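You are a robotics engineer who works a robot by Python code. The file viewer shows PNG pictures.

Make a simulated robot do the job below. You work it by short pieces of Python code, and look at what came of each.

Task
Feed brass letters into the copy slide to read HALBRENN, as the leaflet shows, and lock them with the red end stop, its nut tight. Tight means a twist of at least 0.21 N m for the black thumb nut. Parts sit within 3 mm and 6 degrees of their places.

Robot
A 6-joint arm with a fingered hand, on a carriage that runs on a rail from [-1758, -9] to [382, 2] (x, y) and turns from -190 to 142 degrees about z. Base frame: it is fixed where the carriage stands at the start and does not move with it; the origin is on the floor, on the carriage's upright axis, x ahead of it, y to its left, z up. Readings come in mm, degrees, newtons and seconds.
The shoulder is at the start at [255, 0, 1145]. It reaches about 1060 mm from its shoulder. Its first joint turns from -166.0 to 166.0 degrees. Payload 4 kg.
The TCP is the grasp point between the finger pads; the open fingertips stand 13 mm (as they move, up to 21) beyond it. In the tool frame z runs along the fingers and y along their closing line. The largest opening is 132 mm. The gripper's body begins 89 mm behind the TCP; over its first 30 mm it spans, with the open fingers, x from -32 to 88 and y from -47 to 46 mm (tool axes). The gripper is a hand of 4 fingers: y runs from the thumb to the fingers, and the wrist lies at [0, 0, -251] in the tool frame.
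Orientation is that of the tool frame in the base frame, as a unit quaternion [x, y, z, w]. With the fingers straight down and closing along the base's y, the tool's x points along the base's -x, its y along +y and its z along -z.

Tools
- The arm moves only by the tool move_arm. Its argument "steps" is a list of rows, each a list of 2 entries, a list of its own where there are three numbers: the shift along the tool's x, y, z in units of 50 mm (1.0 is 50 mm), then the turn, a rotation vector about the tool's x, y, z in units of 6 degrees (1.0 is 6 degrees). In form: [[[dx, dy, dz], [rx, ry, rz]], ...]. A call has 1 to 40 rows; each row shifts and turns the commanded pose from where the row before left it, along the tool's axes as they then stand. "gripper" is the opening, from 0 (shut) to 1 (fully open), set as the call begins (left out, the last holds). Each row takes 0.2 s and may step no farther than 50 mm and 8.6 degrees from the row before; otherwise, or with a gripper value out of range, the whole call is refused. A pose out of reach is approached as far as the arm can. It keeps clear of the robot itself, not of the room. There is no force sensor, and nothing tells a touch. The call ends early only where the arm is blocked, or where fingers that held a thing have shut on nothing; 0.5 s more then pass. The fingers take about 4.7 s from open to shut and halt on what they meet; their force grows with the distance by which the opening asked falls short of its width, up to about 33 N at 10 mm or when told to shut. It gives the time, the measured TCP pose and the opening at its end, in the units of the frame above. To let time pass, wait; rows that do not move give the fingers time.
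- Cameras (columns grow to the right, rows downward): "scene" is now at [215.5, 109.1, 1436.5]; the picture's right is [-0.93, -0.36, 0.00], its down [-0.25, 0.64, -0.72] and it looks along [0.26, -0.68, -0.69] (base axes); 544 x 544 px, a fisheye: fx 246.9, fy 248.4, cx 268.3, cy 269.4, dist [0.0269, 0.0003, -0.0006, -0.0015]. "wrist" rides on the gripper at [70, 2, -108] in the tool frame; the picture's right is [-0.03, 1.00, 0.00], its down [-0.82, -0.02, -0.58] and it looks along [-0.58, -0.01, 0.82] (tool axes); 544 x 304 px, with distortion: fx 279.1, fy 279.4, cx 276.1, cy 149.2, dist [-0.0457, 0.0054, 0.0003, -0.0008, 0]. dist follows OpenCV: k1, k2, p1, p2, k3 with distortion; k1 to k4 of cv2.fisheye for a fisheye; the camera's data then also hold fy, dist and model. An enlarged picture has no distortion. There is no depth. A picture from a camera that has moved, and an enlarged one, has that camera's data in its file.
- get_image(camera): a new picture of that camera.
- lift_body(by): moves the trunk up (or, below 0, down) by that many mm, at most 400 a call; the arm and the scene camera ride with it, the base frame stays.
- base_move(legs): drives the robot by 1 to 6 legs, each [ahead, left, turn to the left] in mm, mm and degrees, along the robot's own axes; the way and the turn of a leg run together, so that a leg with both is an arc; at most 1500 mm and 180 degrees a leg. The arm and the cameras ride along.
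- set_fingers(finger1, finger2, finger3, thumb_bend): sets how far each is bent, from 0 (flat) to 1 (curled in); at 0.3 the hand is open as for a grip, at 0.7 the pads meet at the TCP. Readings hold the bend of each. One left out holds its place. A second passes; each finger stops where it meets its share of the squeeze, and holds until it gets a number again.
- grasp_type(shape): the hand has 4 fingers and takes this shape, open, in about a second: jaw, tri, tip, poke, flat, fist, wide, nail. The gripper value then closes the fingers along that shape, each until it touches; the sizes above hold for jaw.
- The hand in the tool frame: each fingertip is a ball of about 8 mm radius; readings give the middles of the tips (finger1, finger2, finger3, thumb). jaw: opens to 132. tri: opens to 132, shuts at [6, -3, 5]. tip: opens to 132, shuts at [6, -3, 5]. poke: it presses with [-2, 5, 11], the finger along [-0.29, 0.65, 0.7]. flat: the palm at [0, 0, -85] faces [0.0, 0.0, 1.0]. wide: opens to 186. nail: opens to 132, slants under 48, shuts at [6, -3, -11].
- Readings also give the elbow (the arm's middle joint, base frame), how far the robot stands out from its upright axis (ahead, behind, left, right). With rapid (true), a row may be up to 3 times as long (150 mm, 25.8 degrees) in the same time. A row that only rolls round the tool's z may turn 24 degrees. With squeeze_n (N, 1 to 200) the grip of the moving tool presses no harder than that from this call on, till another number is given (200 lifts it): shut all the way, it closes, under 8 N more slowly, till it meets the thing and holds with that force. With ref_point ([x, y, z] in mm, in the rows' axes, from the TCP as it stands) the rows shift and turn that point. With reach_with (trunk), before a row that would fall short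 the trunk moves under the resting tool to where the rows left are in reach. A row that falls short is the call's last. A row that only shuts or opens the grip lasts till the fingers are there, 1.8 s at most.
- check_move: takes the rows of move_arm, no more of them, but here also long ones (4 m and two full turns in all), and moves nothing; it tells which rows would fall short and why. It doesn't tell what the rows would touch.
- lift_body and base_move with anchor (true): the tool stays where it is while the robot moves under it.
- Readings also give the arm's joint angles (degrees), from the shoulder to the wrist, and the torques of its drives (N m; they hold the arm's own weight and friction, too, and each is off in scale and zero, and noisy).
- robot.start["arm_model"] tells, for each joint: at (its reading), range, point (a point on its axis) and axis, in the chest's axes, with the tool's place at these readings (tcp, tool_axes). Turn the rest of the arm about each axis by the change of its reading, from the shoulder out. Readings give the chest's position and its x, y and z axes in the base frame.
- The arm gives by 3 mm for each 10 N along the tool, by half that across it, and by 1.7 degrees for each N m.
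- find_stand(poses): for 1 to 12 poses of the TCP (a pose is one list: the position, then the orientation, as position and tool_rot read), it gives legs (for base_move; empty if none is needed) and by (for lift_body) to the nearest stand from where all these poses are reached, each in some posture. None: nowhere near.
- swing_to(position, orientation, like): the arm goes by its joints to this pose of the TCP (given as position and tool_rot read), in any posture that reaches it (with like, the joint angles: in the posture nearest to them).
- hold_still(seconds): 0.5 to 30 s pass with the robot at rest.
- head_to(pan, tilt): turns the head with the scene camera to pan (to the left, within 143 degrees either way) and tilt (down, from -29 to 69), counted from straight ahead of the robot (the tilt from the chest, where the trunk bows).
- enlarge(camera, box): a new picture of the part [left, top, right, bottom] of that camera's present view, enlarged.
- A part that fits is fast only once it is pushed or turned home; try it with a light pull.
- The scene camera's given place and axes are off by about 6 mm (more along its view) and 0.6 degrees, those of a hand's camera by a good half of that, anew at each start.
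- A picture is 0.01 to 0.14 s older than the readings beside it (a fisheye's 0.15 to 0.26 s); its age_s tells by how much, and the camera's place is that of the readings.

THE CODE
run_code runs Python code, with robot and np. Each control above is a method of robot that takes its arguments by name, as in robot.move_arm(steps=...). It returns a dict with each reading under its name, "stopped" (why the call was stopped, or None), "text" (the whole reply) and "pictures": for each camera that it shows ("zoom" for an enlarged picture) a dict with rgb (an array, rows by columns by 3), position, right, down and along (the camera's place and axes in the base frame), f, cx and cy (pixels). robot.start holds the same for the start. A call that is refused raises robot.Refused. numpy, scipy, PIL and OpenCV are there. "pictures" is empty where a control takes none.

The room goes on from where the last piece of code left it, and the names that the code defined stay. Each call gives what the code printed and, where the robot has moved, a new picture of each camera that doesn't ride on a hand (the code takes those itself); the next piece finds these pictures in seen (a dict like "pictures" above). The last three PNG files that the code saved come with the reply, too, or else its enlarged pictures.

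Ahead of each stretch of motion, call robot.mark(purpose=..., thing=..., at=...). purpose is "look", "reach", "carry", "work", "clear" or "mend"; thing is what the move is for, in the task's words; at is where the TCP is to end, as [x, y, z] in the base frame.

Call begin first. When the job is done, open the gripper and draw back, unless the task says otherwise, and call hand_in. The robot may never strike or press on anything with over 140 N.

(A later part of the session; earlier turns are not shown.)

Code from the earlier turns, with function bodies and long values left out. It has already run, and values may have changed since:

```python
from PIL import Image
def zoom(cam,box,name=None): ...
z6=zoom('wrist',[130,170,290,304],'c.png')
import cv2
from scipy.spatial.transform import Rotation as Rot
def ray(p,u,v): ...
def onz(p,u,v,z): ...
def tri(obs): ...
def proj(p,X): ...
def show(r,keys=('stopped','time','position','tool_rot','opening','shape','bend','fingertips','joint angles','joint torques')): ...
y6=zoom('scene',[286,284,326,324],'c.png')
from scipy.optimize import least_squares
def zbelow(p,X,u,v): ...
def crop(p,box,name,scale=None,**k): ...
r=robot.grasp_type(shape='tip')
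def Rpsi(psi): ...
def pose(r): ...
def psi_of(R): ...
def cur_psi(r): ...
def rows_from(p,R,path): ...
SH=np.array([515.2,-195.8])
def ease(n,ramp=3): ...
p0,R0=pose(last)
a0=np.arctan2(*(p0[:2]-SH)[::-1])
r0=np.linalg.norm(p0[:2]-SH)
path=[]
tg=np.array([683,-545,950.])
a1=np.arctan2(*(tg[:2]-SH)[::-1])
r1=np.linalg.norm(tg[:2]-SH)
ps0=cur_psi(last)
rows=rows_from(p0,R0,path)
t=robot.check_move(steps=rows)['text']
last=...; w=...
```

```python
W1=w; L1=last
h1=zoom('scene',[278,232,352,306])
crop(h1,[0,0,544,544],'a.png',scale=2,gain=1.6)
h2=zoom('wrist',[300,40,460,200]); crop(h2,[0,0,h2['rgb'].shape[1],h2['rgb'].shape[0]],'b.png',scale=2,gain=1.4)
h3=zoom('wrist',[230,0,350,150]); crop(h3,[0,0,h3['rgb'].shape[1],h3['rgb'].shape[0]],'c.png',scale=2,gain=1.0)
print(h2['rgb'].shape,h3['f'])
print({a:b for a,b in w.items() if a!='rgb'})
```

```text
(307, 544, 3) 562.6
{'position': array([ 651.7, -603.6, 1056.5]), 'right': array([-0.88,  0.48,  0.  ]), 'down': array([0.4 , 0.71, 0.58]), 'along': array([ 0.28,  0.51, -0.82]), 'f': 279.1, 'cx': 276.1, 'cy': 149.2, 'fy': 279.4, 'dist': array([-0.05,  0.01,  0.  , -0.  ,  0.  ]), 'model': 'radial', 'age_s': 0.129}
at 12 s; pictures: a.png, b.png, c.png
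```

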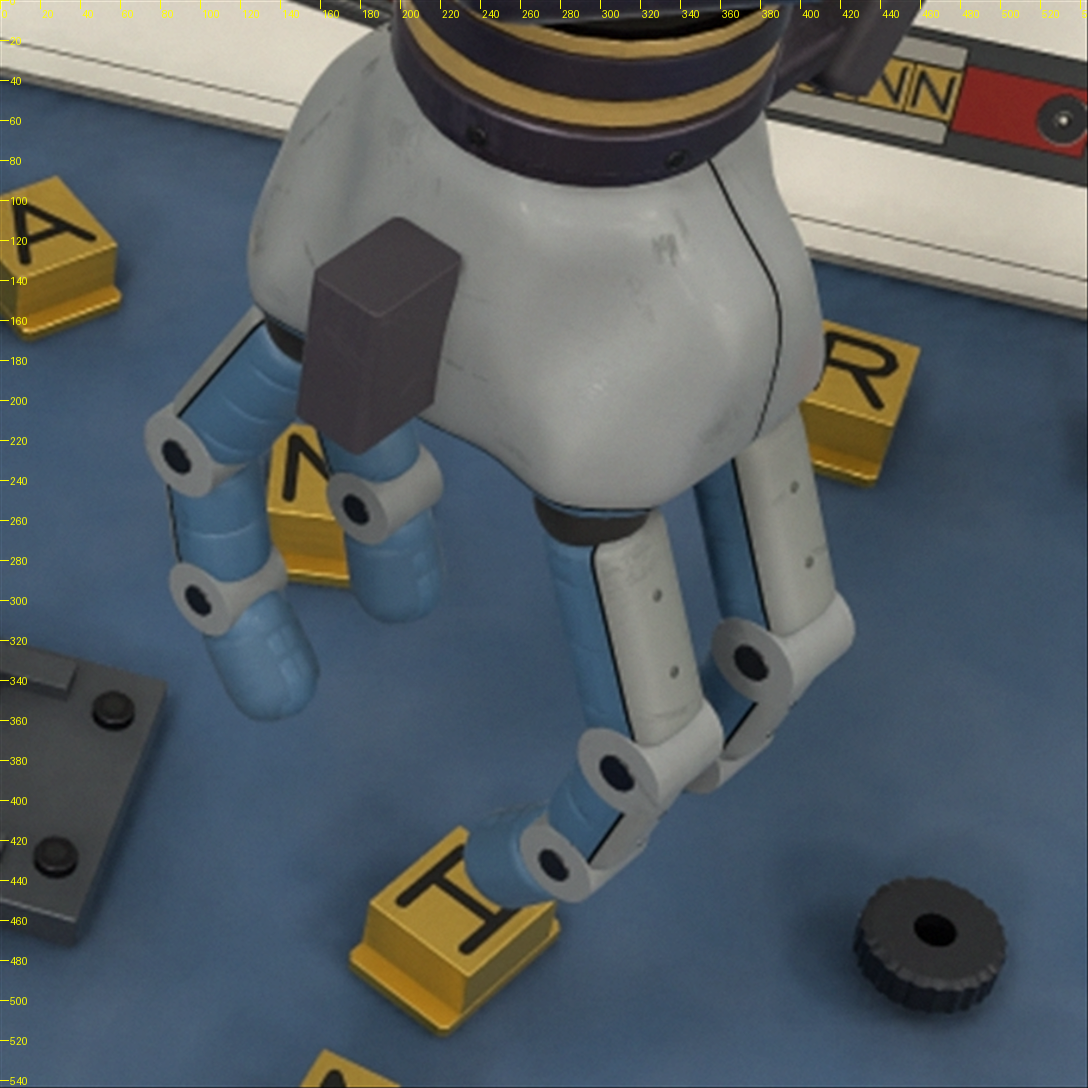

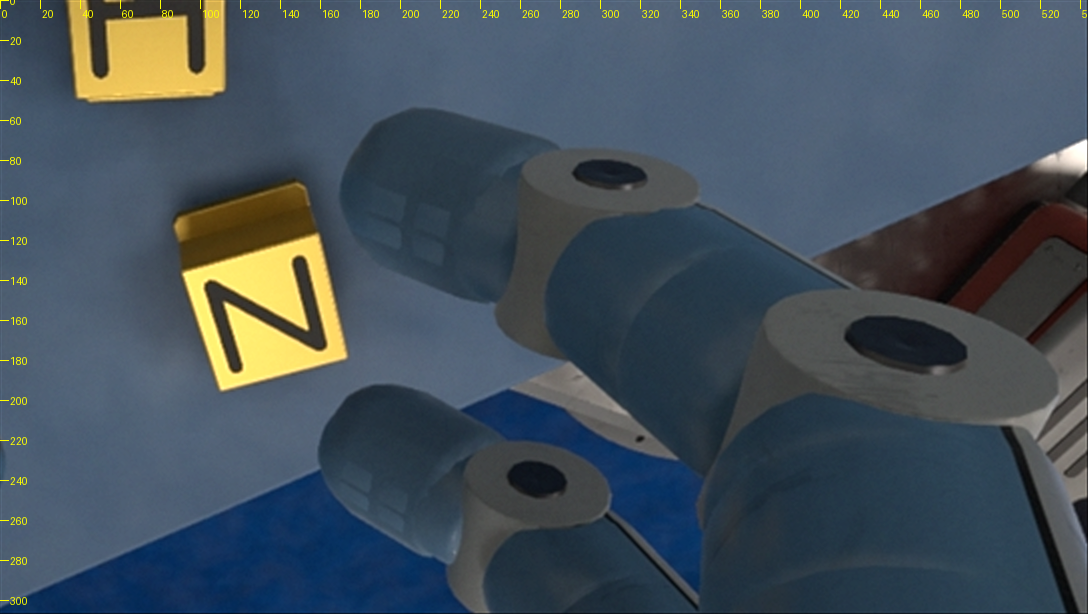

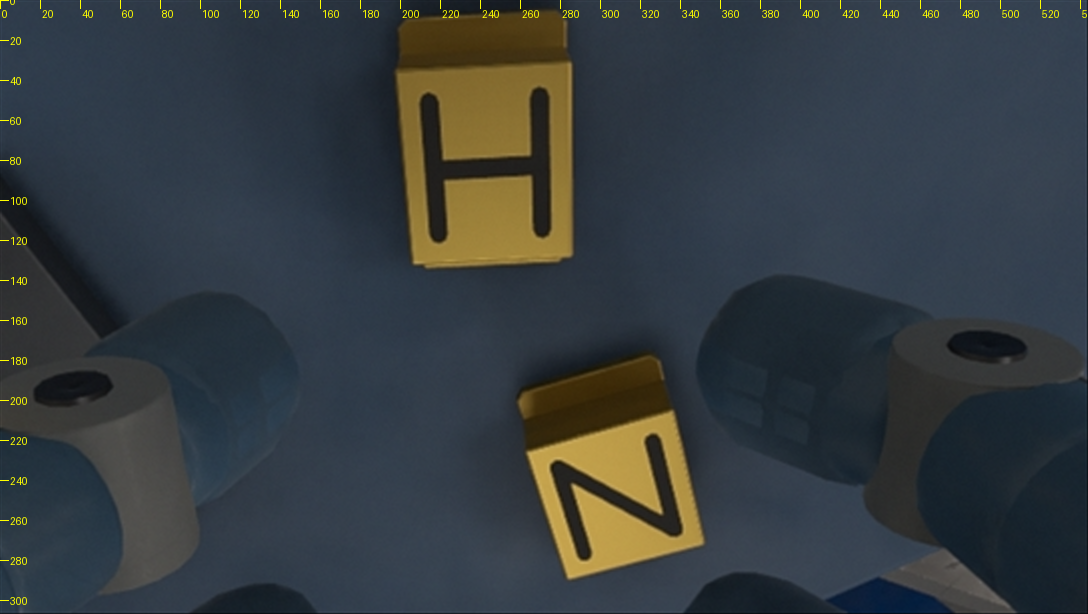

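```python
def toolcam(p,r):
    t,R=pose(r); q=dict(p)
    q['position']=R.inv().apply(np.array(p['position'])-t)
    for k in('right','down','along'): q[k]=R.inv().apply(np.array(p[k]))
    return q
def onx(p,u,v,x):
    o,d=ray(p,u,v); return o+d*(x-o[0])/d[0]
T1=toolcam(W1,L1)
print({a:np.round(b,4).tolist() for a,b in T1.items() if a in('position','right','down','along')})
T0=toolcam(robot.start['pictures']['wrist'],robot.start)
print({a:np.round(b,4).tolist() for a,b in T0.items() if a in('position','right','down','along')})
for n,uv,x in [('f1 dip',(796,168),28),('f1 pip',(949,258),28.5),('th dip',(349,189),28),('f2 dip',(760,330),-8),('f3 dip',(365,339),-8),('f1',(700,178),18),('th',(417,183),18),('f2',(683,315),-18),('f3',(442,321),-18)]:
    print(n,onx(T1,uv[0]/2-.25,uv[1]/2-.25,x))
print(proj(T1,L1['fingertips'])*2)
Th=toolcam(h1,L1)
for n,uv,x in [('f2 dip',(553,865),-28),('f2 pip',(617,772),-28.5),('f3 dip',(198,601),-28),('f3 pip',(177,457),-28.5),('f3',(271,672),-18),('f2',(510,852),-18),('f1 pip',(750,662),7.5),('th dip',(355,509),8)]:
    print(n,onx(Th,uv[0]/2,uv[1]/2,x))
for z in (868,870,872,874):
    Q=np.array([onz(h3,u/2,v/2,z) for u,v in [(396,69),(572,62),(572,257),(413,264)]])
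    print(z,Q.mean(0),[round(np.linalg.norm(Q[i]-Q[(i+1)%4]),2) for i in range(4)])
print(tri([(h3,244.5,83.5),(z6,350,233)]),tri([(h3,244.5,83.5),(y6,302.5,187.5)]))
```

```text
{'position': [69.4974, 2.0426, -107.6793], 'right': [-0.0254, 0.9997, -0.0], 'down': [-0.8156, -0.0208, -0.5781], 'along': [-0.5779, -0.0146, 0.816]}
{'position': [69.4, 2.1862, -106.9046], 'right': [-0.0272, 0.9997, -0.0014], 'down': [-0.816, -0.023, -0.5777], 'along': [-0.5775, -0.0146, 0.8163]}
f1 dip [28.   47.29 -7.73]
f1 pip [ 28.5   56.79 -41.84]
th dip [ 28.   -36.49 -12.78]
f2 dip [ -8.    45.88 -11.76]
f3 dip [ -8.   -41.61 -12.14]
f1 [18.   34.34 11.45]
th [ 18.   -30.56  12.35]
f2 [-18.    33.56   7.46]
f3 [-18.   -28.9    6.99]
[[682.95 188.62]
 [665.25 322.13]
 [442.59 326.25]
 [417.31 193.65]]
f2 dip [-28.    45.29 -14.3 ]
f2 pip [-28.5   53.41 -46.57]
f3 dip [-28.   -39.11 -15.81]
f3 pip [-28.5  -46.79 -48.13]
f3 [-18.   -27.89   2.41]
f2 [-18.    30.52   3.83]
f1 pip [  7.5   53.56 -46.66]
th dip [  8.   -32.62 -20.01]
868 [ 673.5  -563.13  868.  ] [np.float64(26.9), np.float64(29.81), np.float64(26.75), np.float64(30.02)]
870 [ 673.27 -563.55  870.  ] [np.float64(26.62), np.float64(29.5), np.float64(26.46), np.float64(29.7)]
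872 [ 673.04 -563.98  872.  ] [np.float64(26.33), np.float64(29.18), np.float64(26.18), np.float64(29.38)]
874 [ 672.81 -564.41  874.  ] [np.float64(26.05), np.float64(28.86), np.float64(25.89), np.float64(29.07)]
(array([ 673.51, -562.07,  871.84]), [1.9, 1.9]) (array([ 675.55, -562.88,  866.4 ]), [2.0, 2.0])
at 12 s; pictures: none, as the robot has not moved
```

```python
def sz(p): return [0,0,p['rgb'].shape[1],p['rgb'].shape[0]]
def mosaic(cam='wrist',box=(96,0,456,304),tile=(120,67),F=1100.):
    # stitch enlarged pictures into one undistorted high-resolution picture
    base=robot.get_image(camera=cam)['pictures'][cam]
    k=F/base['f']; l,t,r,b=box
    cx=(base['cx']-l)*k; cy=(base['cy']-t)*k; Wd=int((r-l)*k);Hh=int((b-t)*k)
    acc=np.zeros((Hh,Wd,3));wt=np.zeros((Hh,Wd))
    nx=int(np.ceil((r-l)/(tile[0]*0.92)));ny=int(np.ceil((b-t)/(tile[1]*0.92)))
    for x0 in np.linspace(l,r-tile[0],nx):
        for y0 in np.linspace(t,b-tile[1],ny):
            z=robot.enlarge(camera=cam,box=[int(x0),int(y0),int(x0)+tile[0],int(y0)+tile[1]])['pictures']['zoom']
            s=F/z['f']; M=np.array([[s,0,cx-s*z['cx']],[0,s,cy-s*z['cy']]])
            h,w_=z['rgb'].shape[:2]
            m=np.minimum.outer(np.minimum(np.arange(h),np.arange(h)[::-1]),np.minimum(np.arange(w_),np.arange(w_)[::-1])).astype(np.float32)
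            mm=cv2.warpAffine(m,M,(Wd,Hh))
            acc+=cv2.warpAffine(z['rgb'].astype(np.float32),M,(Wd,Hh),borderMode=cv2.BORDER_REPLICATE)*mm[...,None];wt+=mm
    out={k_:base[k_] for k_ in('position','right','down','along')}
    out.update(rgb=(acc/np.maximum(wt,1e-6)[...,None]).astype(np.uint8),f=F,cx=cx,cy=cy)
    return out
import time
t=time.time()
M1=mosaic(box=(0,0,400,220))
print(time.time()-t,M1['rgb'].shape)
crop(M1,sz(M1),'a.png',scale=1,gain=1.5,grid=100)
print(robot.get_image(camera='wrist').get('time'))
```

```text
7.926057815551758 (867, 1576, 3)
None
at 12 s; pictures: a.png
```

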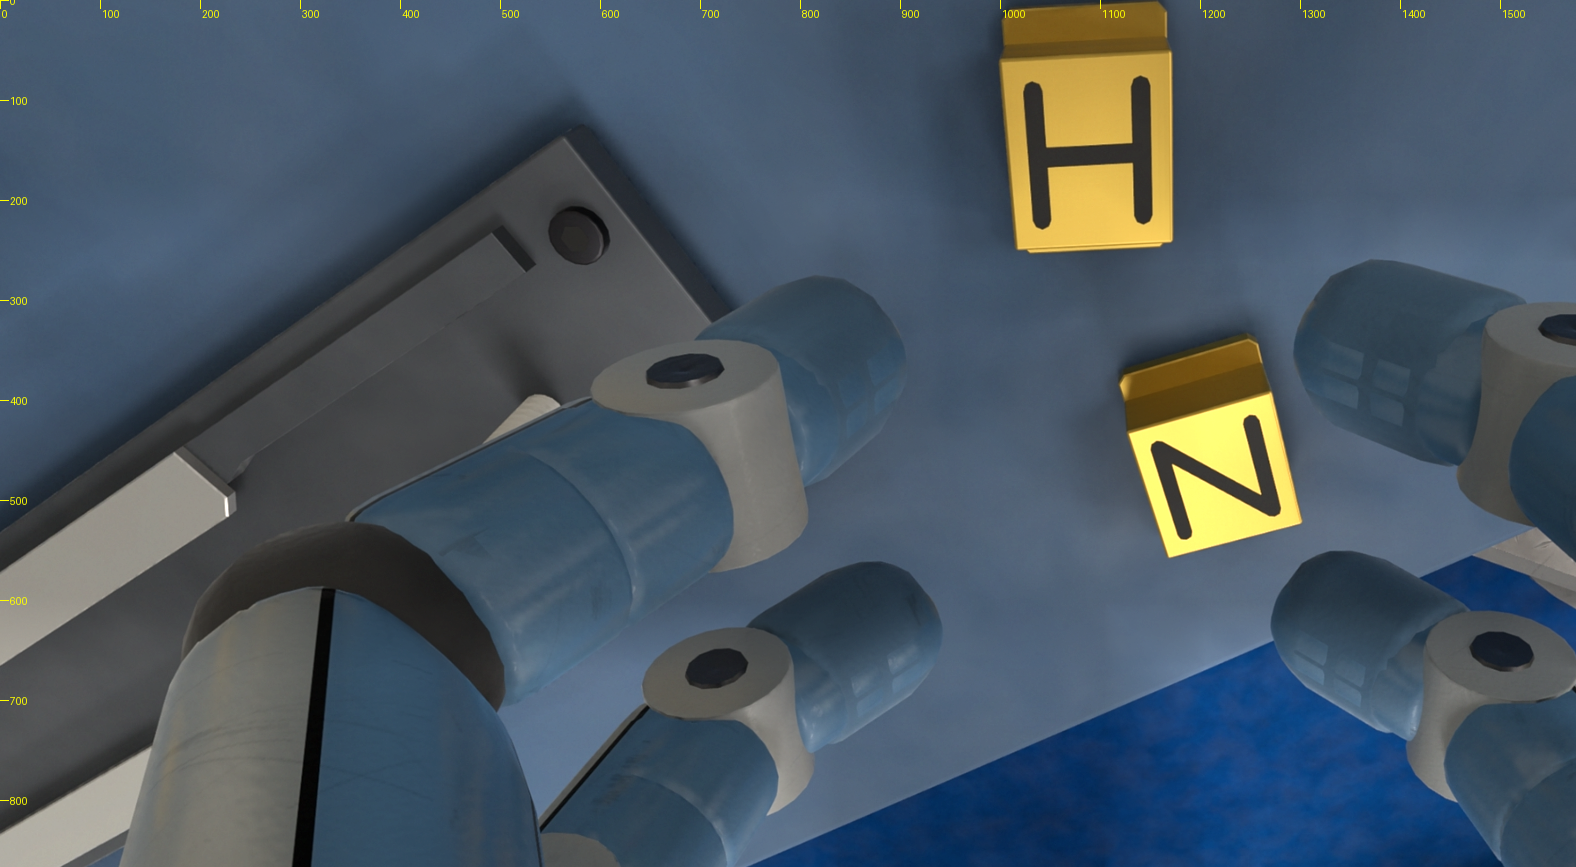

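```python
sil={3:[(820,276),(850,283),(875,302),(897,330),(906,355),(902,385),(880,417)],
0:[(1372,260),(1340,270),(1310,305),(1296,335),(1295,365),(1305,388),(1335,418)],
2:[(875,562),(905,570),(927,593),(941,625),(938,655),(915,685)],
1:[(1340,551),(1310,560),(1283,592),(1272,620),(1277,652),(1305,683)]}
TM=toolcam(M1,L1)
tips=np.array([[18,28.6,5],[-18,28.6,5],[-18,-28.6,5],[18,-28.6,5]])
print(proj(TM,tips))
def res(x,fix=None):
    out=[]
    rx,r=x[3],x[4] if fix is None else fix
    for i,P in sil.items():
        for uv in P:
            o,d=ray(TM,*uv); o=o+x[:3]-tips[i]; S=np.array([r/rx,1,1]); o=o*S;d=d*S;d/=np.linalg.norm(d)
            out.append(np.linalg.norm(o-(o@d)*d)-r)
    return np.array(out)
for fix in(None,8,8.5,9):
    f=least_squares(res,[0,0,0,9,8],kwargs=dict(fix=fix));print(fix,f.x,np.std(f.fun))
for n,uv,z in [('plate BR',(565,137),861),('screw',(578,237),864),('wall out',(491,235),864.3),('wall in',(525,272),864.3),('rail out',(174,453),866),('rail in',(225,497),866),('rail in2',(226,518),866),('stud base',(535,415),861)]:
    print(n,onz(M1,*uv,z))
```

```text
[[1340.76  373.23]
 [1310.88  631.93]
 [ 869.61  640.81]
 [ 824.13  385.39]]
None [-5.16 -2.07  4.83  8.61  8.05] 0.2057855504786302
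8 [-5.05 -2.07  4.65  8.64  8.  ] 0.20656868102623718
8.5 [-5.97 -2.06  6.28  8.37  8.  ] 0.2545728819858111
9 [-6.84 -2.05  7.83  8.11  8.  ] 0.38450089849962643
plate BR [ 750.42 -606.95  861.  ]
screw [ 758.93 -593.48  864.  ]
wall out [ 771.77 -601.1   864.3 ]
wall in [ 771.46 -593.43  864.3 ]
rail out [ 856.85 -600.34  866.  ]
rail in [ 856.89 -589.02  866.  ]
rail in2 [ 861.04 -585.69  866.  ]
stud base [ 792.93 -571.45  861.  ]
at 12 s; pictures: none, as the robot has not moved
```

```python
from scipy.spatial.transform import Slerp
LOG=[]
def run(rows,**k):
    global last
    last=robot.move_arm(steps=rows,**k); LOG.append((rows,k,last))
    p,R=pose(last); z=R.as_matrix()[:,2]
    print('t',last['time'],'stop',last['stopped'],'pos',last['position'],'psi %.2f'%cur_psi(last),'tilt',np.round(np.degrees(z[:2]),2),'open',last['opening'])
    print('  tips',last['fingertips'],'tq',last['joint torques'],'j',last['joint angles'])
    return last
def line(p0,R0,p1,R1,vmax=40,wmax=8.0,ramp=2):
    p1=np.array(p1,float)
    L=np.linalg.norm(p1-p0);A=np.degrees((R0.inv()*R1).magnitude())
    n=1
    while True:
        s=ease(n,ramp);ds=np.diff(np.r_[0,s]).max()
        if ds*L<=vmax and ds*A<=wmax:break
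        n+=1
    sl=Slerp([0,1],Rot.concatenate([R0,R1]))
    return [(p0+(p1-p0)*t,sl(min(t,1))) for t in s]
def goto(p1,psi,vmax=40,**k):
    p0,R0=pose(last)
    return run(rows_from(p0,R0,line(p0,R0,p1,Rpsi(psi),vmax)),**k)
goto([661.5,-551.7,902],-27.6)
L2=last; M2=mosaic(box=(60,0,500,260))
crop(M2,sz(M2),'a.png',scale=0.9,gain=1.3,grid=100)
h2=zoom('scene',[284,262,344,322]); crop(h2,sz(h2),'b.png',scale=1.5,gain=1.6)
```

```text
t 14.9 stop None pos [659.6, -551.4, 902.1] psi -27.66 tilt [-0.2   0.17] open 40.8
  tips [[18.4, 29.2, 4.7], [-18.4, 28.7, 4.9], [-18.2, -28.3, 4.8], [18.4, -28.9, 5.3]] tq [-0.21, -18.14, 0.34, -5.0, 0.14, -0.21, 0.01] j [17.4, 27.9, 0.0, 134.5, -0.5, 17.7, 50.3]
at 15 s; pictures: scene, a.png, b.png
```

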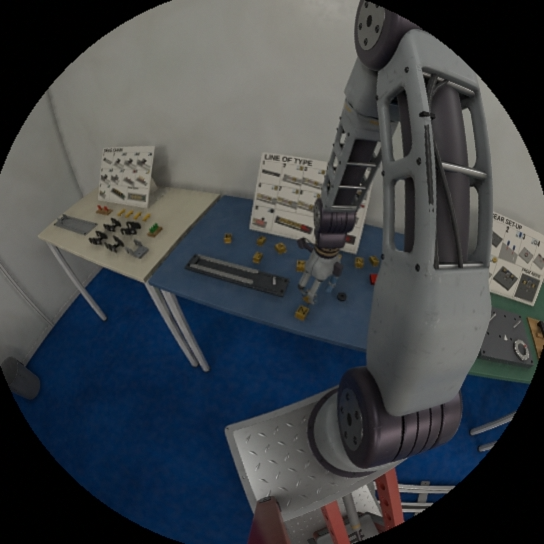

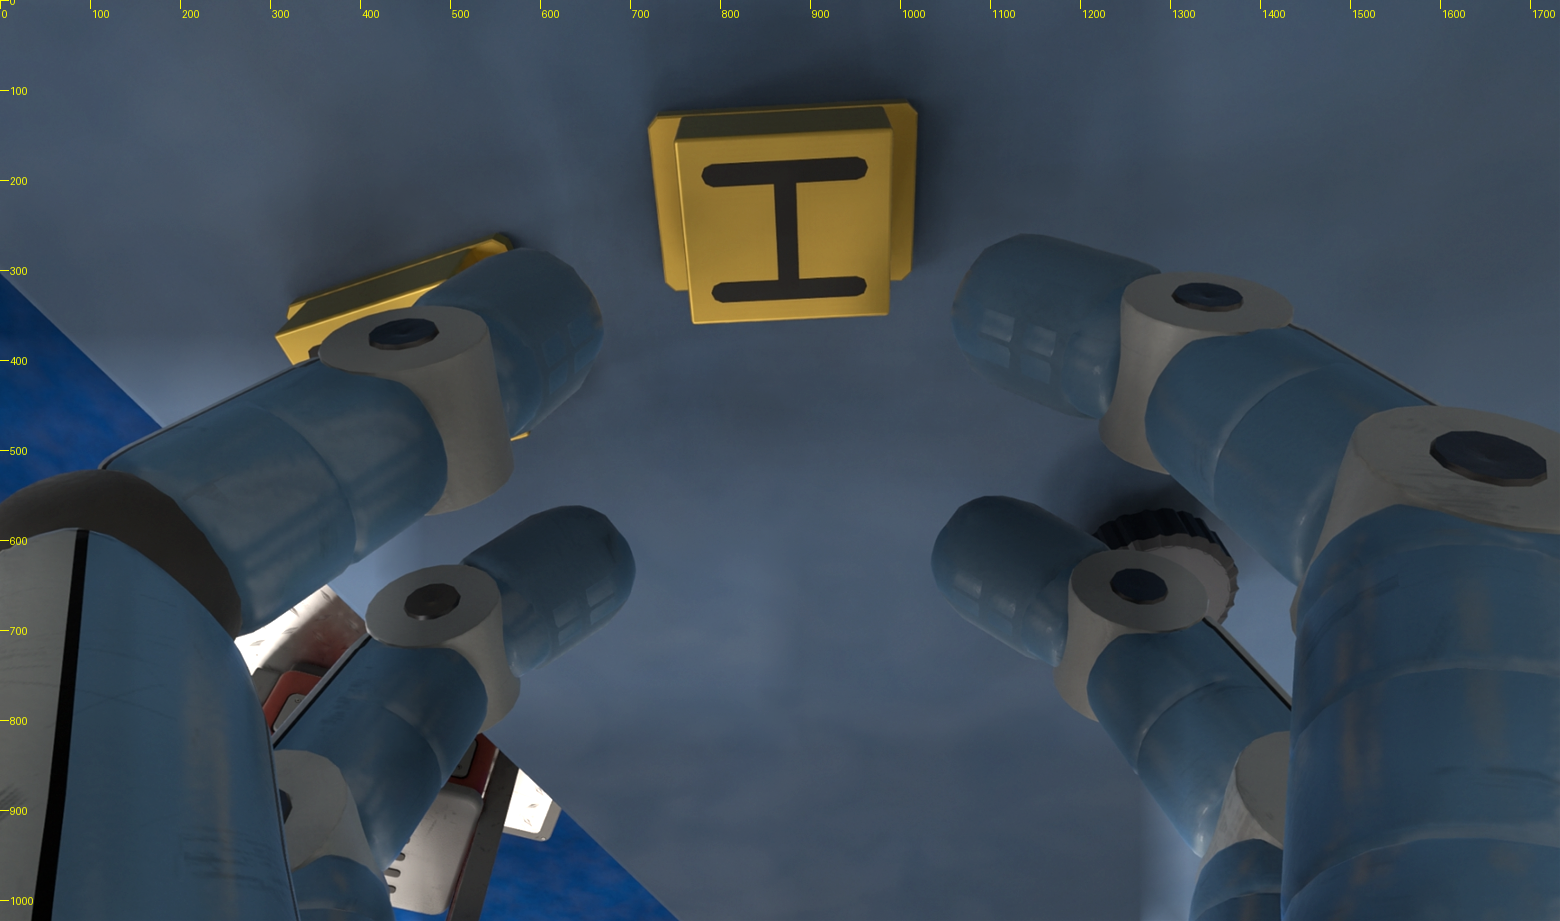

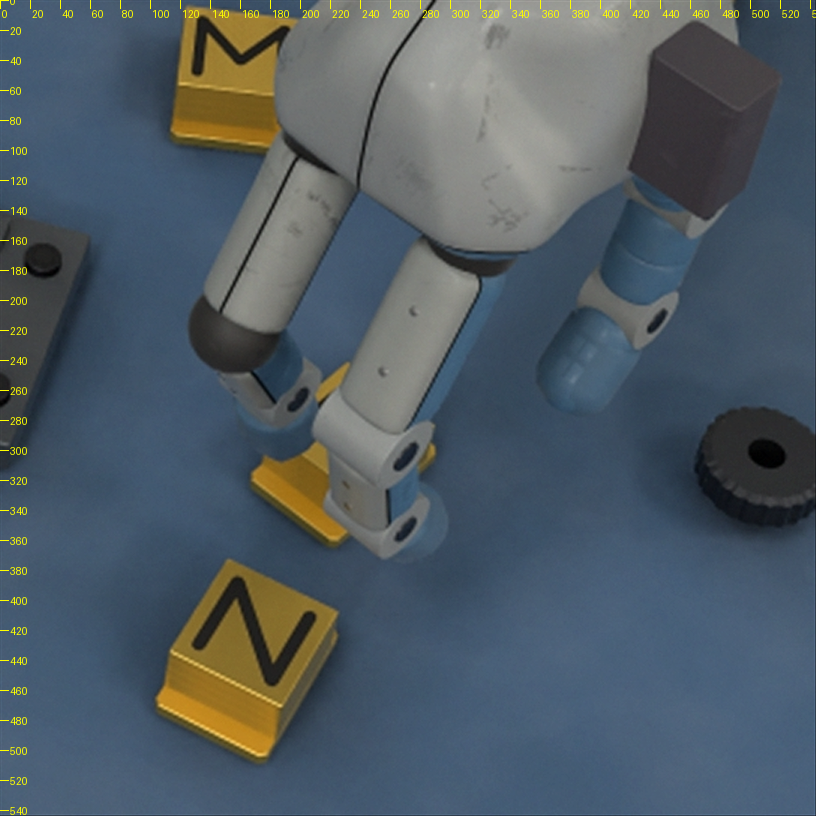

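```python
T2=toolcam(M2,L2)
print({a:np.round(b,4).tolist() for a,b in T2.items() if a in('position','right','down','along')})
CN=np.array([[-0.0263,0.99965,-0.0007],[-0.8158,-0.0219,-0.5779],[-0.5777,-0.0146,0.8161]])  # rows: right, down, along in tool
def axes(p): return np.array([p['right'],p['down'],p['along']],float)
def corr(p,c):
    # c: offset in tool axes (mm), rotation in camera axes (deg)
    A=axes(p); q=dict(p); Rt=A.T@CN
    q['position']=np.array(p['position'])+Rt@np.array(c[:3])
    A2=(A.T@Rot.from_rotvec(np.radians(c[3:6])).as_matrix()).T
    q['right'],q['down'],q['along']=A2; return q
def place(loc,x,y,z,th):
    c,s=np.cos(np.radians(th)),np.sin(np.radians(th)); loc=np.atleast_2d(loc)
    return np.c_[x+c*loc[:,0]-s*loc[:,1],y+s*loc[:,0]+c*loc[:,1],z+loc[:,2]]
def raymiss(p,uv,X):
    out=[]
    for a,x in zip(uv,np.atleast_2d(X)):
        e=proj(p,x)[0]-a; out+=list(e*((x-p['position'])@p['along'])/p['f'])
    return out
o1=np.array([(1000,59),(1171,51),(1172,241),(1017,250)],float)
o2=np.array([(892,128),(889,314),(693,324),(675,141),(883,107),(681,118),(917,113),(648,129),(911,272),(666,282),(908,100),(657,116)])/0.9
def res(x,usetips=True):
    c=x[:6];X,Y,Z,th,w_,l_,hb,fl,ft,ch=x[6:16];a,b=w_/2,l_/2
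    top=[(a,-b,0),(-a,-b,0),(-a,b,0),(a,b,0)]
    more=[(a,-b,-hb),(a,b,-hb),(a-ch,-fl/2,-hb),(a-ch,fl/2,-hb),(-a+ch,-fl/2,-hb),(-a+ch,fl/2,-hb),(a,-fl/2+ch,-hb-ft),(a,fl/2-ch,-hb-ft)]
    out=raymiss(corr(M1,c),o1,place(top,X,Y,Z,th))+raymiss(corr(M2,c),o2,place(top+more,X,Y,Z,th))
    out=list(np.array(out)/0.2)
    out+=list(np.array(raymiss(corr(z6,c),[(350,233)],[X,Y,Z]))/2.0)
    out+=list(c[:3]/4)+list(c[3:6]/0.3)
    if usetips:
        T=toolcam(corr(M1,c),L1)
        for i,P in sil.items():
            for uv in P:
                o,d=ray(T,*uv); o=o-tips[i]; S=np.array([8/8.6,1,1]); o=o*S;d=d*S;d/=np.linalg.norm(d)
                out.append((np.linalg.norm(o-(o@d)*d)-8)/0.6)
    return np.array(out)
for ut in(False,True):
    f=least_squares(res,[0]*6+[677,-560,867,-27.6,26.5,29.5,12,39,2.6,1.5],kwargs=dict(usetips=ut))
    print(f.x,'\n',np.sqrt(np.diag(np.linalg.inv(f.jac.T@f.jac))),np.std(f.fun))
    print(f.fun)
```

```text
{'position': [70.0564, 1.5484, -107.6082], 'right': [-0.0264, 0.9997, 0.0003], 'down': [-0.8166, -0.0214, -0.5769], 'along': [-0.5767, -0.0155, 0.8168]}
[  -3.59   -2.1     0.      0.2     0.05    0.    676.48 -561.59  868.92  -26.1    26.55   29.65   13.58   39.75    2.22    1.27] 
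 [0.61 0.7  4.   0.19 0.18 0.23 0.27 0.17 5.   0.23 0.5  0.56 0.56 0.85 0.72 0.11] 0.49251122995370494
[ 0.27  0.66 -0.08 -0.31 -0.05  0.37 -0.2  -0.75  0.33  0.73 -0.07 -0.13 -0.14 -0.33 -0.62  0.13 -0.07 -0.66  0.11 -0.42  0.14  0.24  0.09 -0.46  0.82 -0.72
  0.15  1.33 -0.71  0.91 -0.   -0.51  0.1  -0.36 -0.9  -0.53  0.    0.66  0.17  0.  ]
[  -4.54   -2.12    3.58    0.06   -0.     -0.03  676.78 -561.46  869.93  -26.1    25.79   28.81   13.09   38.47    1.95    1.27] 
 [0.4  0.43 0.73 0.15 0.15 0.15 0.18 0.1  1.07 0.2  0.28 0.31 0.45 0.48 0.69 0.11] 0.5274677412511966
[ 0.58  0.86 -0.35 -0.05 -0.32 -0.16  0.11 -1.3   0.49  0.61  0.08  0.15 -0.43 -0.06 -0.98  0.05  0.19 -0.84 -0.23 -0.58  0.15  0.25  0.03 -0.45  0.79 -0.63
  0.15  1.3  -0.73  0.9   0.02 -0.49  0.25  0.53 -1.13 -0.53  0.89  0.21 -0.01 -0.08  0.23 -0.17 -0.73 -0.48 -0.1  -0.45 -1.02  0.62  0.59 -0.27  0.06  0.11
 -0.36 -0.54  0.25  0.09 -0.5  -0.03  0.16  0.01  0.54 -0.05 -1.   -0.25  0.13  0.37]
at 15 s; pictures: none, as the robot has not moved
```

```python
def tipsW(r,t=None):
    p,R=pose(r); return p+R.apply(np.array(r['fingertips'] if t is None else t))
print(proj(h2,tipsW(L2,tips)),proj(h1,tipsW(L1,tips)))
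crop(h2,[220,180,480,400],'a.png',scale=4,gain=2.0,pts=tipsW(L2,tips))
crop(h1,[70,230,330,460],'b.png',scale=4,gain=2.0,pts=tipsW(L1,tips))
print(h1['position'],h2['position'],y6['position'],np.round(h1['along'],4).tolist(),np.round(h2['along'],4).tolist(),np.round(y6['along'],4).tolist())
```

```text
[[298.97 193.95]
 [382.36 252.53]
 [274.39 345.35]
 [190.61 281.92]] [[312.55 373.61]
 [250.53 425.05]
 [133.62 339.56]
 [195.93 292.5 ]]
[ 645.2 -100.1 1433.1] [ 645.2 -100.  1433.1] [ 645.2 -100.1 1433.1] [0.2313, -0.656, -0.7185] [0.2314, -0.656, -0.7184] [0.2313, -0.656, -0.7185]
at 15 s; pictures: a.png, b.png
```

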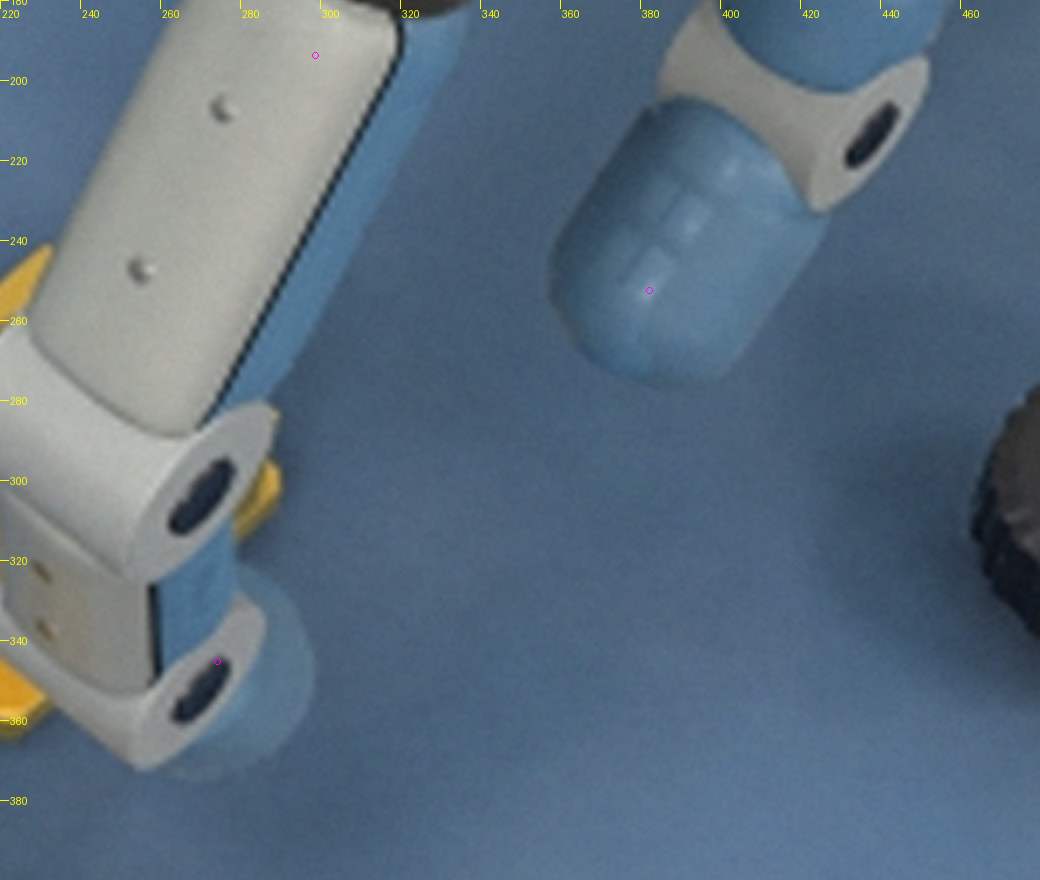

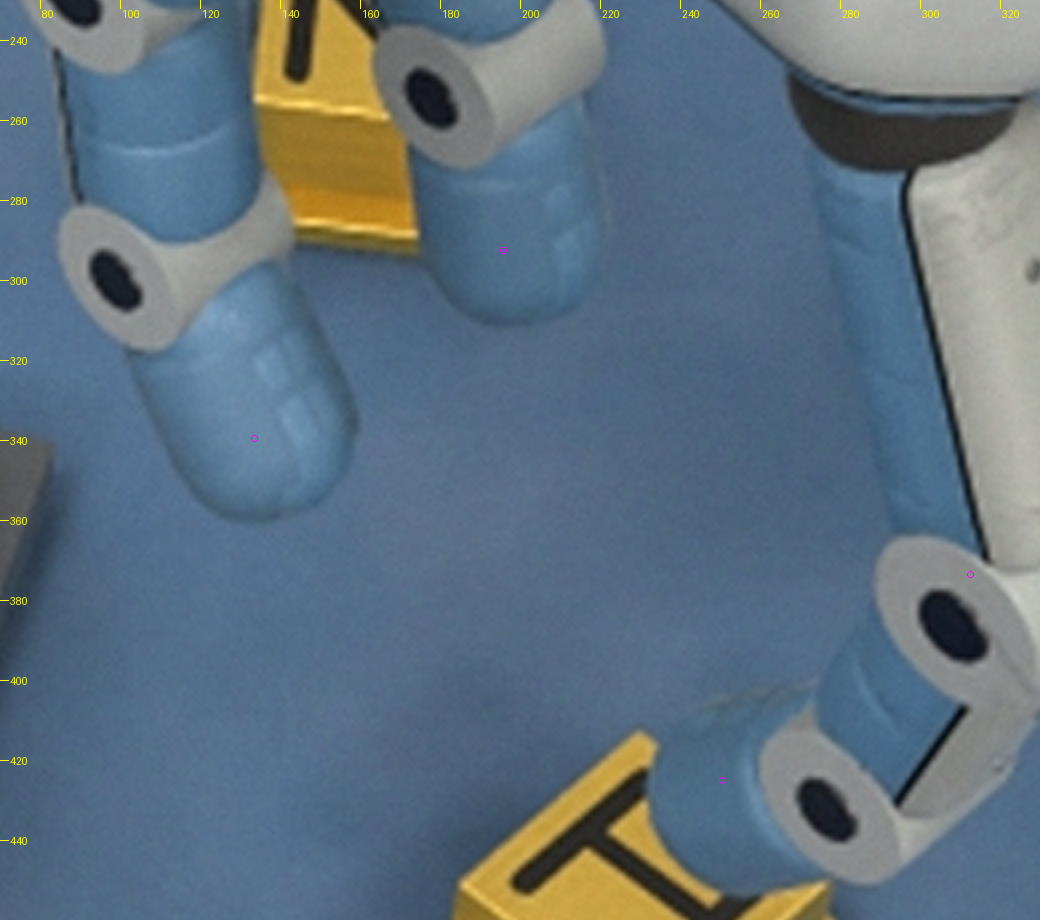

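```python
def res2(x): return np.r_[res(x),(x[8]-868.5)/0.5]
f=least_squares(res2,f.x);print(f.x)
CAL=f.x[:6].copy()
Hx,Hy,ZT,Hth=f.x[6:10]
def tcp_for(x,y,zball,psi,pair=1):
    return np.array([x-pair*18*np.cos(np.radians(psi)),y-pair*18*np.sin(np.radians(psi)),zball+5])
tg=tcp_for(Hx,Hy,ZT-2.6,Hth);print(tg)
goto(tg,Hth,vmax=10)
L3=last; M3=mosaic(box=(160,30,400,220))
crop(M3,sz(M3),'a.png',scale=1.25,gain=1.3,grid=100)
T3=toolcam(M3,L3);print(T3['position'])
```

```text
[  -4.43   -2.24    3.1     0.17    0.05    0.03  676.63 -561.47  868.75  -26.13   26.05   29.1    13.24   38.92    2.04    1.27]
[ 660.47 -553.54  871.15]
t 16.2 stop None pos [659.2, -553.7, 871.4] psi -26.13 tilt [0.14 0.09] open 40.8
  tips [[18.4, 29.2, 4.7], [-18.4, 28.7, 4.9], [-18.2, -28.3, 4.8], [18.4, -28.9, 5.3]] tq [-0.53, -20.22, 0.51, -3.34, 0.18, -0.11, -0.05] j [17.6, 32.6, 0.0, 134.3, 0.9, 13.2, 47.2]
[  68.09    0.62 -108.4 ]
at 16 s; pictures: scene, a.png
```

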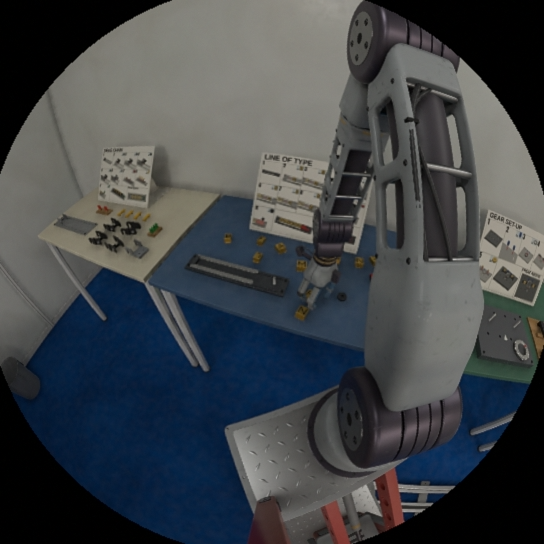

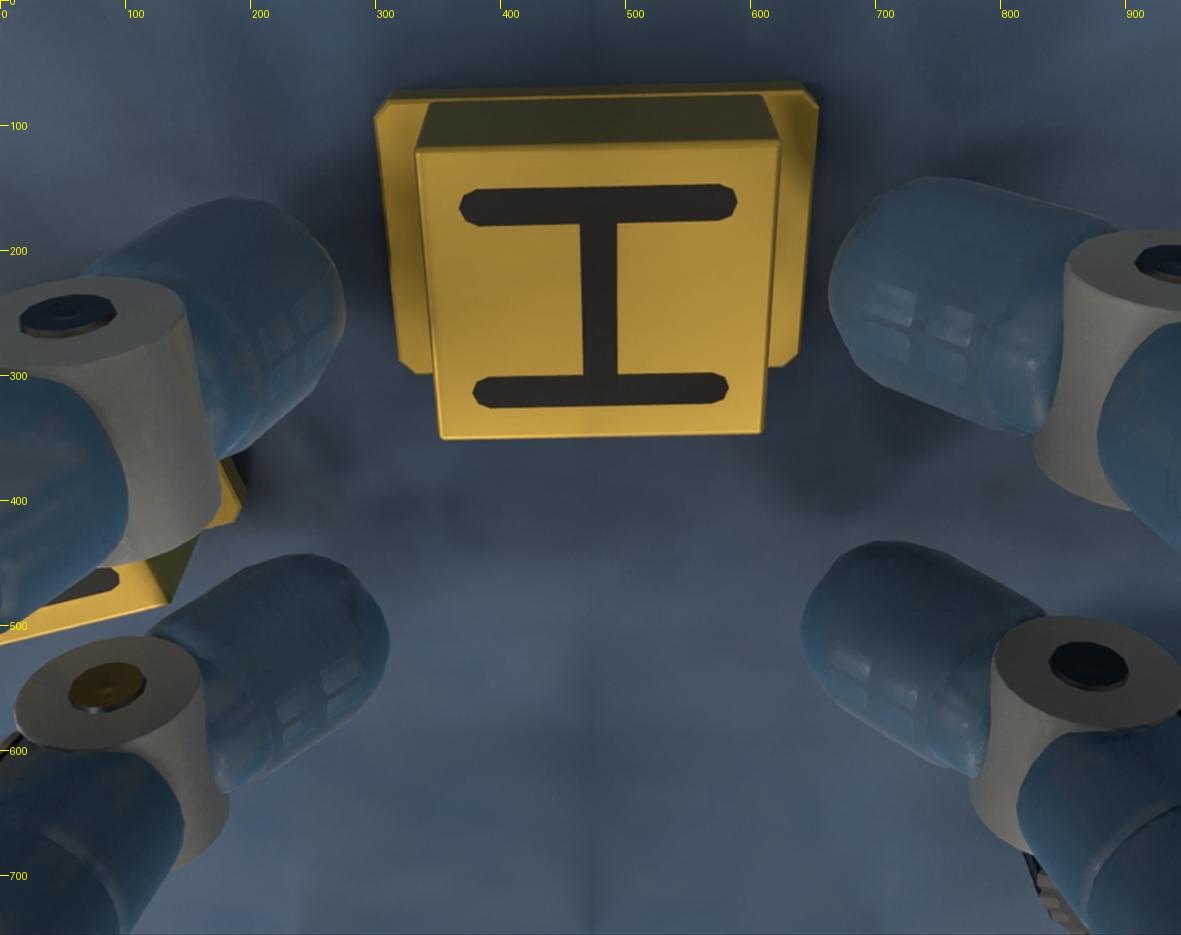

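```python
CP=np.array([69.6,1.8,-107.6])
def tcam(p):
    q=dict(p); q['position']=CP.copy(); q['right'],q['down'],q['along']=CN; return corr(q,CAL)
def tcp_from_cam(p):
    Rt=axes(p).T@CN; return np.array(p['position'])-Rt@CP, Rot.from_matrix(Rt)
LW,LL=26.05,29.1
def fit_tool(p,uv,free_tilt=False,w=None,l=None):
    # corners TL,TR,BR,BL in picture; returns top centre in tool frame, yaw about tool z
    a,b=(w or LW)/2,(l or LL)/2; loc=np.array([(a,-b,0),(a,b,0),(-a,b,0),(-a,-b,0)]); T=tcam(p)
    def r_(x):
        R=Rot.from_rotvec(np.radians([x[4],x[5],x[3]]))
        return np.r_[raymiss(T,uv,R.apply(loc)+x[:3]),np.array(x[4:6])*(1e-3 if free_tilt else 10)]
    g=least_squares(r_,[18,0,3,0,0,0]); return g.x,round(float(np.std(g.fun)),3)
uv=np.array([(414,148),(782,139),(764,434),(440,440)])/1.25
print(fit_tool(M3,uv),fit_tool(M3,uv,True))
g=fit_tool(M3,uv)[0]
for M,L in((M1,L1),(M2,L2),(M3,L3)):
    t,R=tcp_from_cam(M);print(t,L['position'],np.degrees((R*pose(L)[1].inv()).as_rotvec()))
print('world via cam',t+R.apply(g[:3]),'via reading',pose(L3)[0]+pose(L3)[1].apply(g[:3]))
for i in range(3): print(robot.get_image(camera='wrist')['pictures']['wrist']['position'])
print(robot.get_image(camera='wrist')['text'])
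```

```text
(array([18.35,  0.86,  3.98,  0.17, -0.  , -0.  ]), 0.065) (array([18.2 ,  0.85,  4.4 ,  0.08, -0.42, -1.31]), 0.015)
[ 685.25 -542.78  948.79] [685.4, -543.0, 948.7] [-0.01 -0.04  0.05]
[ 660.29 -551.35  902.02] [659.6, -551.4, 902.1] [ 0.02 -0.09 -0.01]
[ 658.52 -551.81  872.16] [659.2, -553.7, 871.4] [ 0.1  -0.09  0.02]
world via cam [ 674.64 -560.65  868.22] via reading [ 675.31 -562.55  867.45]
[ 719.8 -584.4  979.9]
[ 719.8 -584.4  979.9]
[ 719.8 -584.4  979.9]
taken
at 16 s; pictures: none, as the robot has not moved
```

```python
h3s=zoom('scene',[290,272,338,320])
crop(h3s,sz(h3s),'a.png',scale=2,gain=1.9,pts=tipsW(L3,tips),lines=[place([(13,14.55,0),(13,-14.55,0),(-13,-14.55,0),(-13,14.55,0),(13,14.55,0)],Hx,Hy,ZT,Hth)])
crop(y6,[220,130,380,290],'b.png',scale=5,gain=1.6,lines=[place([(13,14.55,0),(13,-14.55,0),(-13,-14.55,0),(-13,14.55,0),(13,14.55,0)],Hx,Hy,ZT,Hth)])
print(robot.check_move(steps=[[[0,0,0],[0,0,0]]])['text']); print(tipsW(L3))
print(proj(h3s,tipsW(L3,tips))*2)
```

```text
every row is in reach
fingertips at the last pose, as now bent (base frame): [[663.0, -587.0, 867.0], [631.0, -572.0, 867.0], [657.0, -519.0, 867.0], [689.0, -535.0, 867.0]]
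[[ 662.87 -588.01  866.66]
 [ 630.05 -571.36  866.4 ]
 [ 655.33 -520.27  866.64]
 [ 688.46 -535.85  866.2 ]]
[[577.98 425.55]
 [741.75 539.23]
 [539.43 727.43]
 [374.28 604.45]]
at 16 s; pictures: scene, a.png, b.png
```

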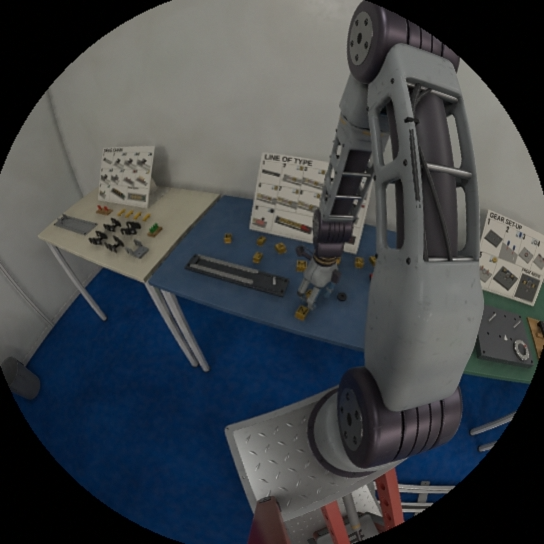

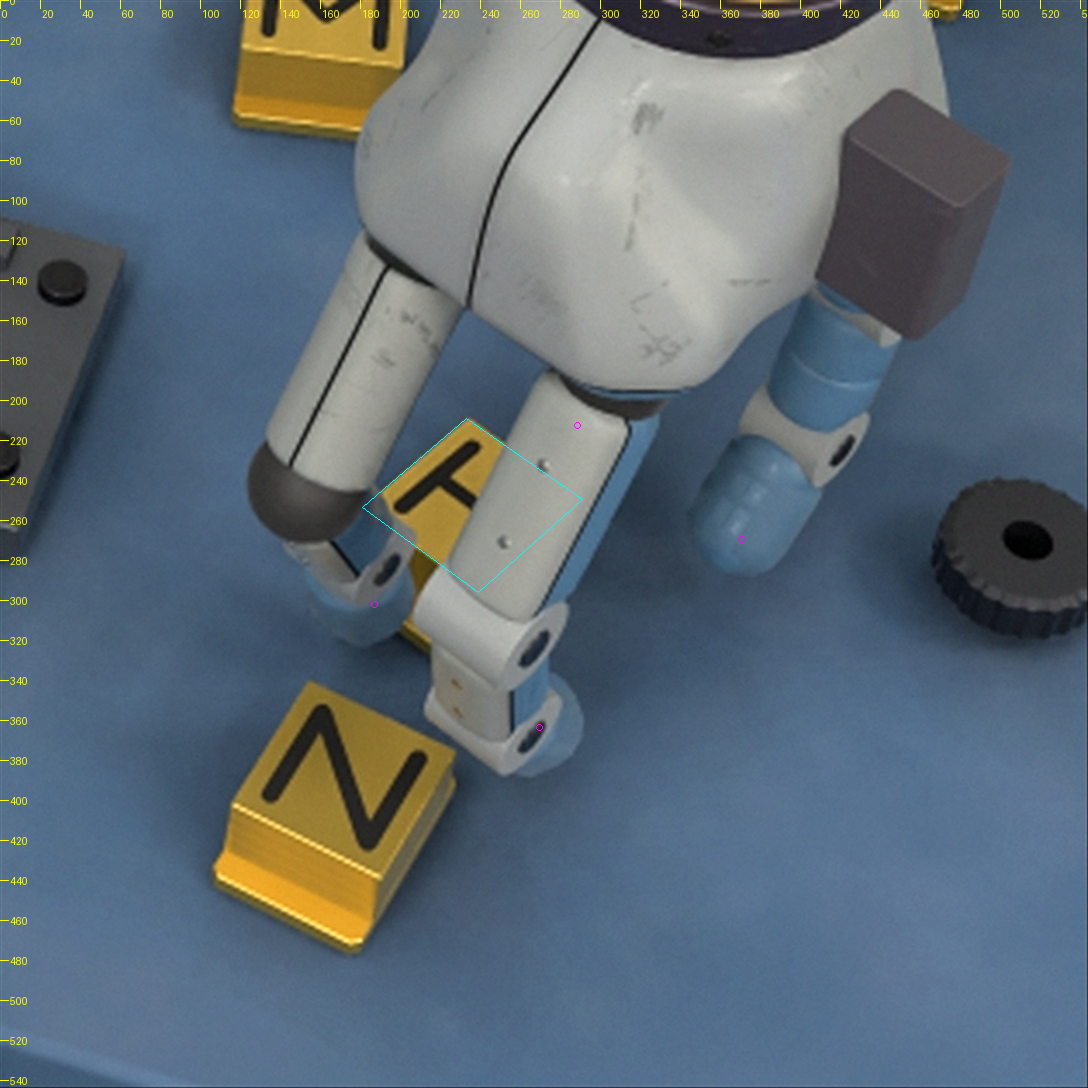

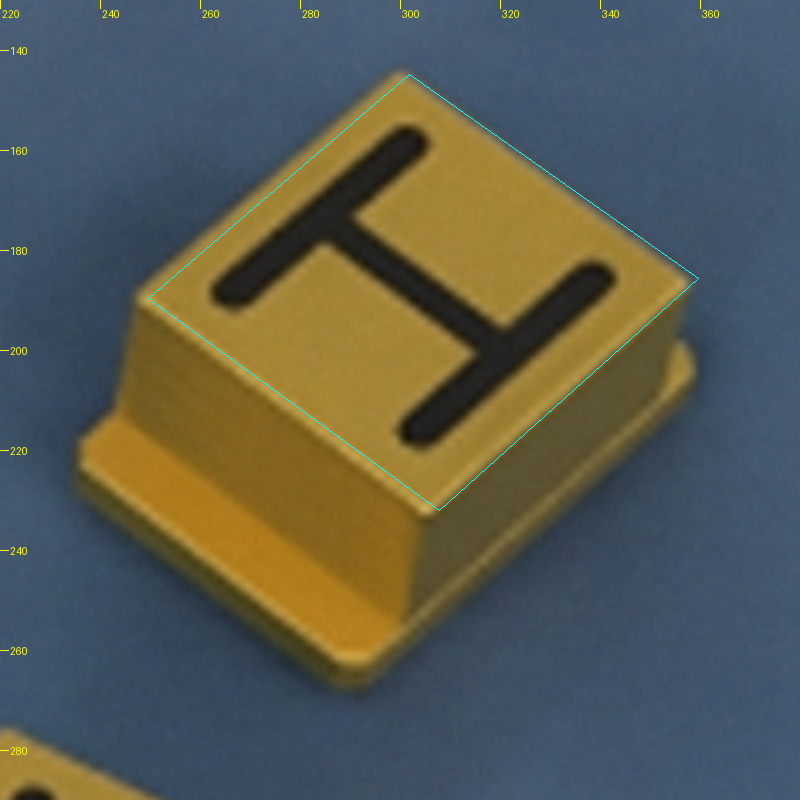

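```python
Z=[[0,0,0],[0,0,0]]
def rel(dx=0,dy=0,dz=0,rz=0,n=1): return [[[dx/50/n,dy/50/n,dz/50/n],[0,0,rz/6/n]] for _ in range(n)]
run(rel(0.3,0.8,1.4))
run([Z],gripper=22/132,squeeze_n=15)
print(last['bend'])
L4=last; M4=mosaic(box=(160,30,400,220))
crop(M4,sz(M4),'a.png',scale=1.25,gain=1.3,grid=100)
print(tcp_from_cam(M4)[0])
```

```text
t 16.7 stop None pos [659.3, -553.8, 869.3] psi -26.13 tilt [ 0.11 -0.03] open 40.8
  tips [[18.4, 29.2, 4.7], [-18.4, 28.7, 4.9], [-18.2, -28.3, 4.8], [18.4, -28.9, 5.3]] tq [-0.58, -19.77, 0.39, -3.71, 0.23, -0.08, -0.16] j [17.8, 32.9, 0.0, 134.1, 0.9, 13.0, 47.0]
t 18.0 stop None pos [659.3, -553.7, 868.9] psi -26.13 tilt [ 0.11 -0.03] open 23.0
  tips [[18.3, 20.6, 5.2], [-18.4, 6.0, -0.8], [-17.8, -5.5, -0.4], [17.5, -20.0, 4.8]] tq [-0.09, -20.15, 0.01, -3.8, 0.11, -0.04, -0.04] j [17.7, 32.9, 0.0, 134.1, 0.8, 13.0, 47.1]
[0.63, 0.72, 0.72, 0.62]
[ 658.67 -554.25  869.48]
at 18 s; pictures: scene, a.png
```

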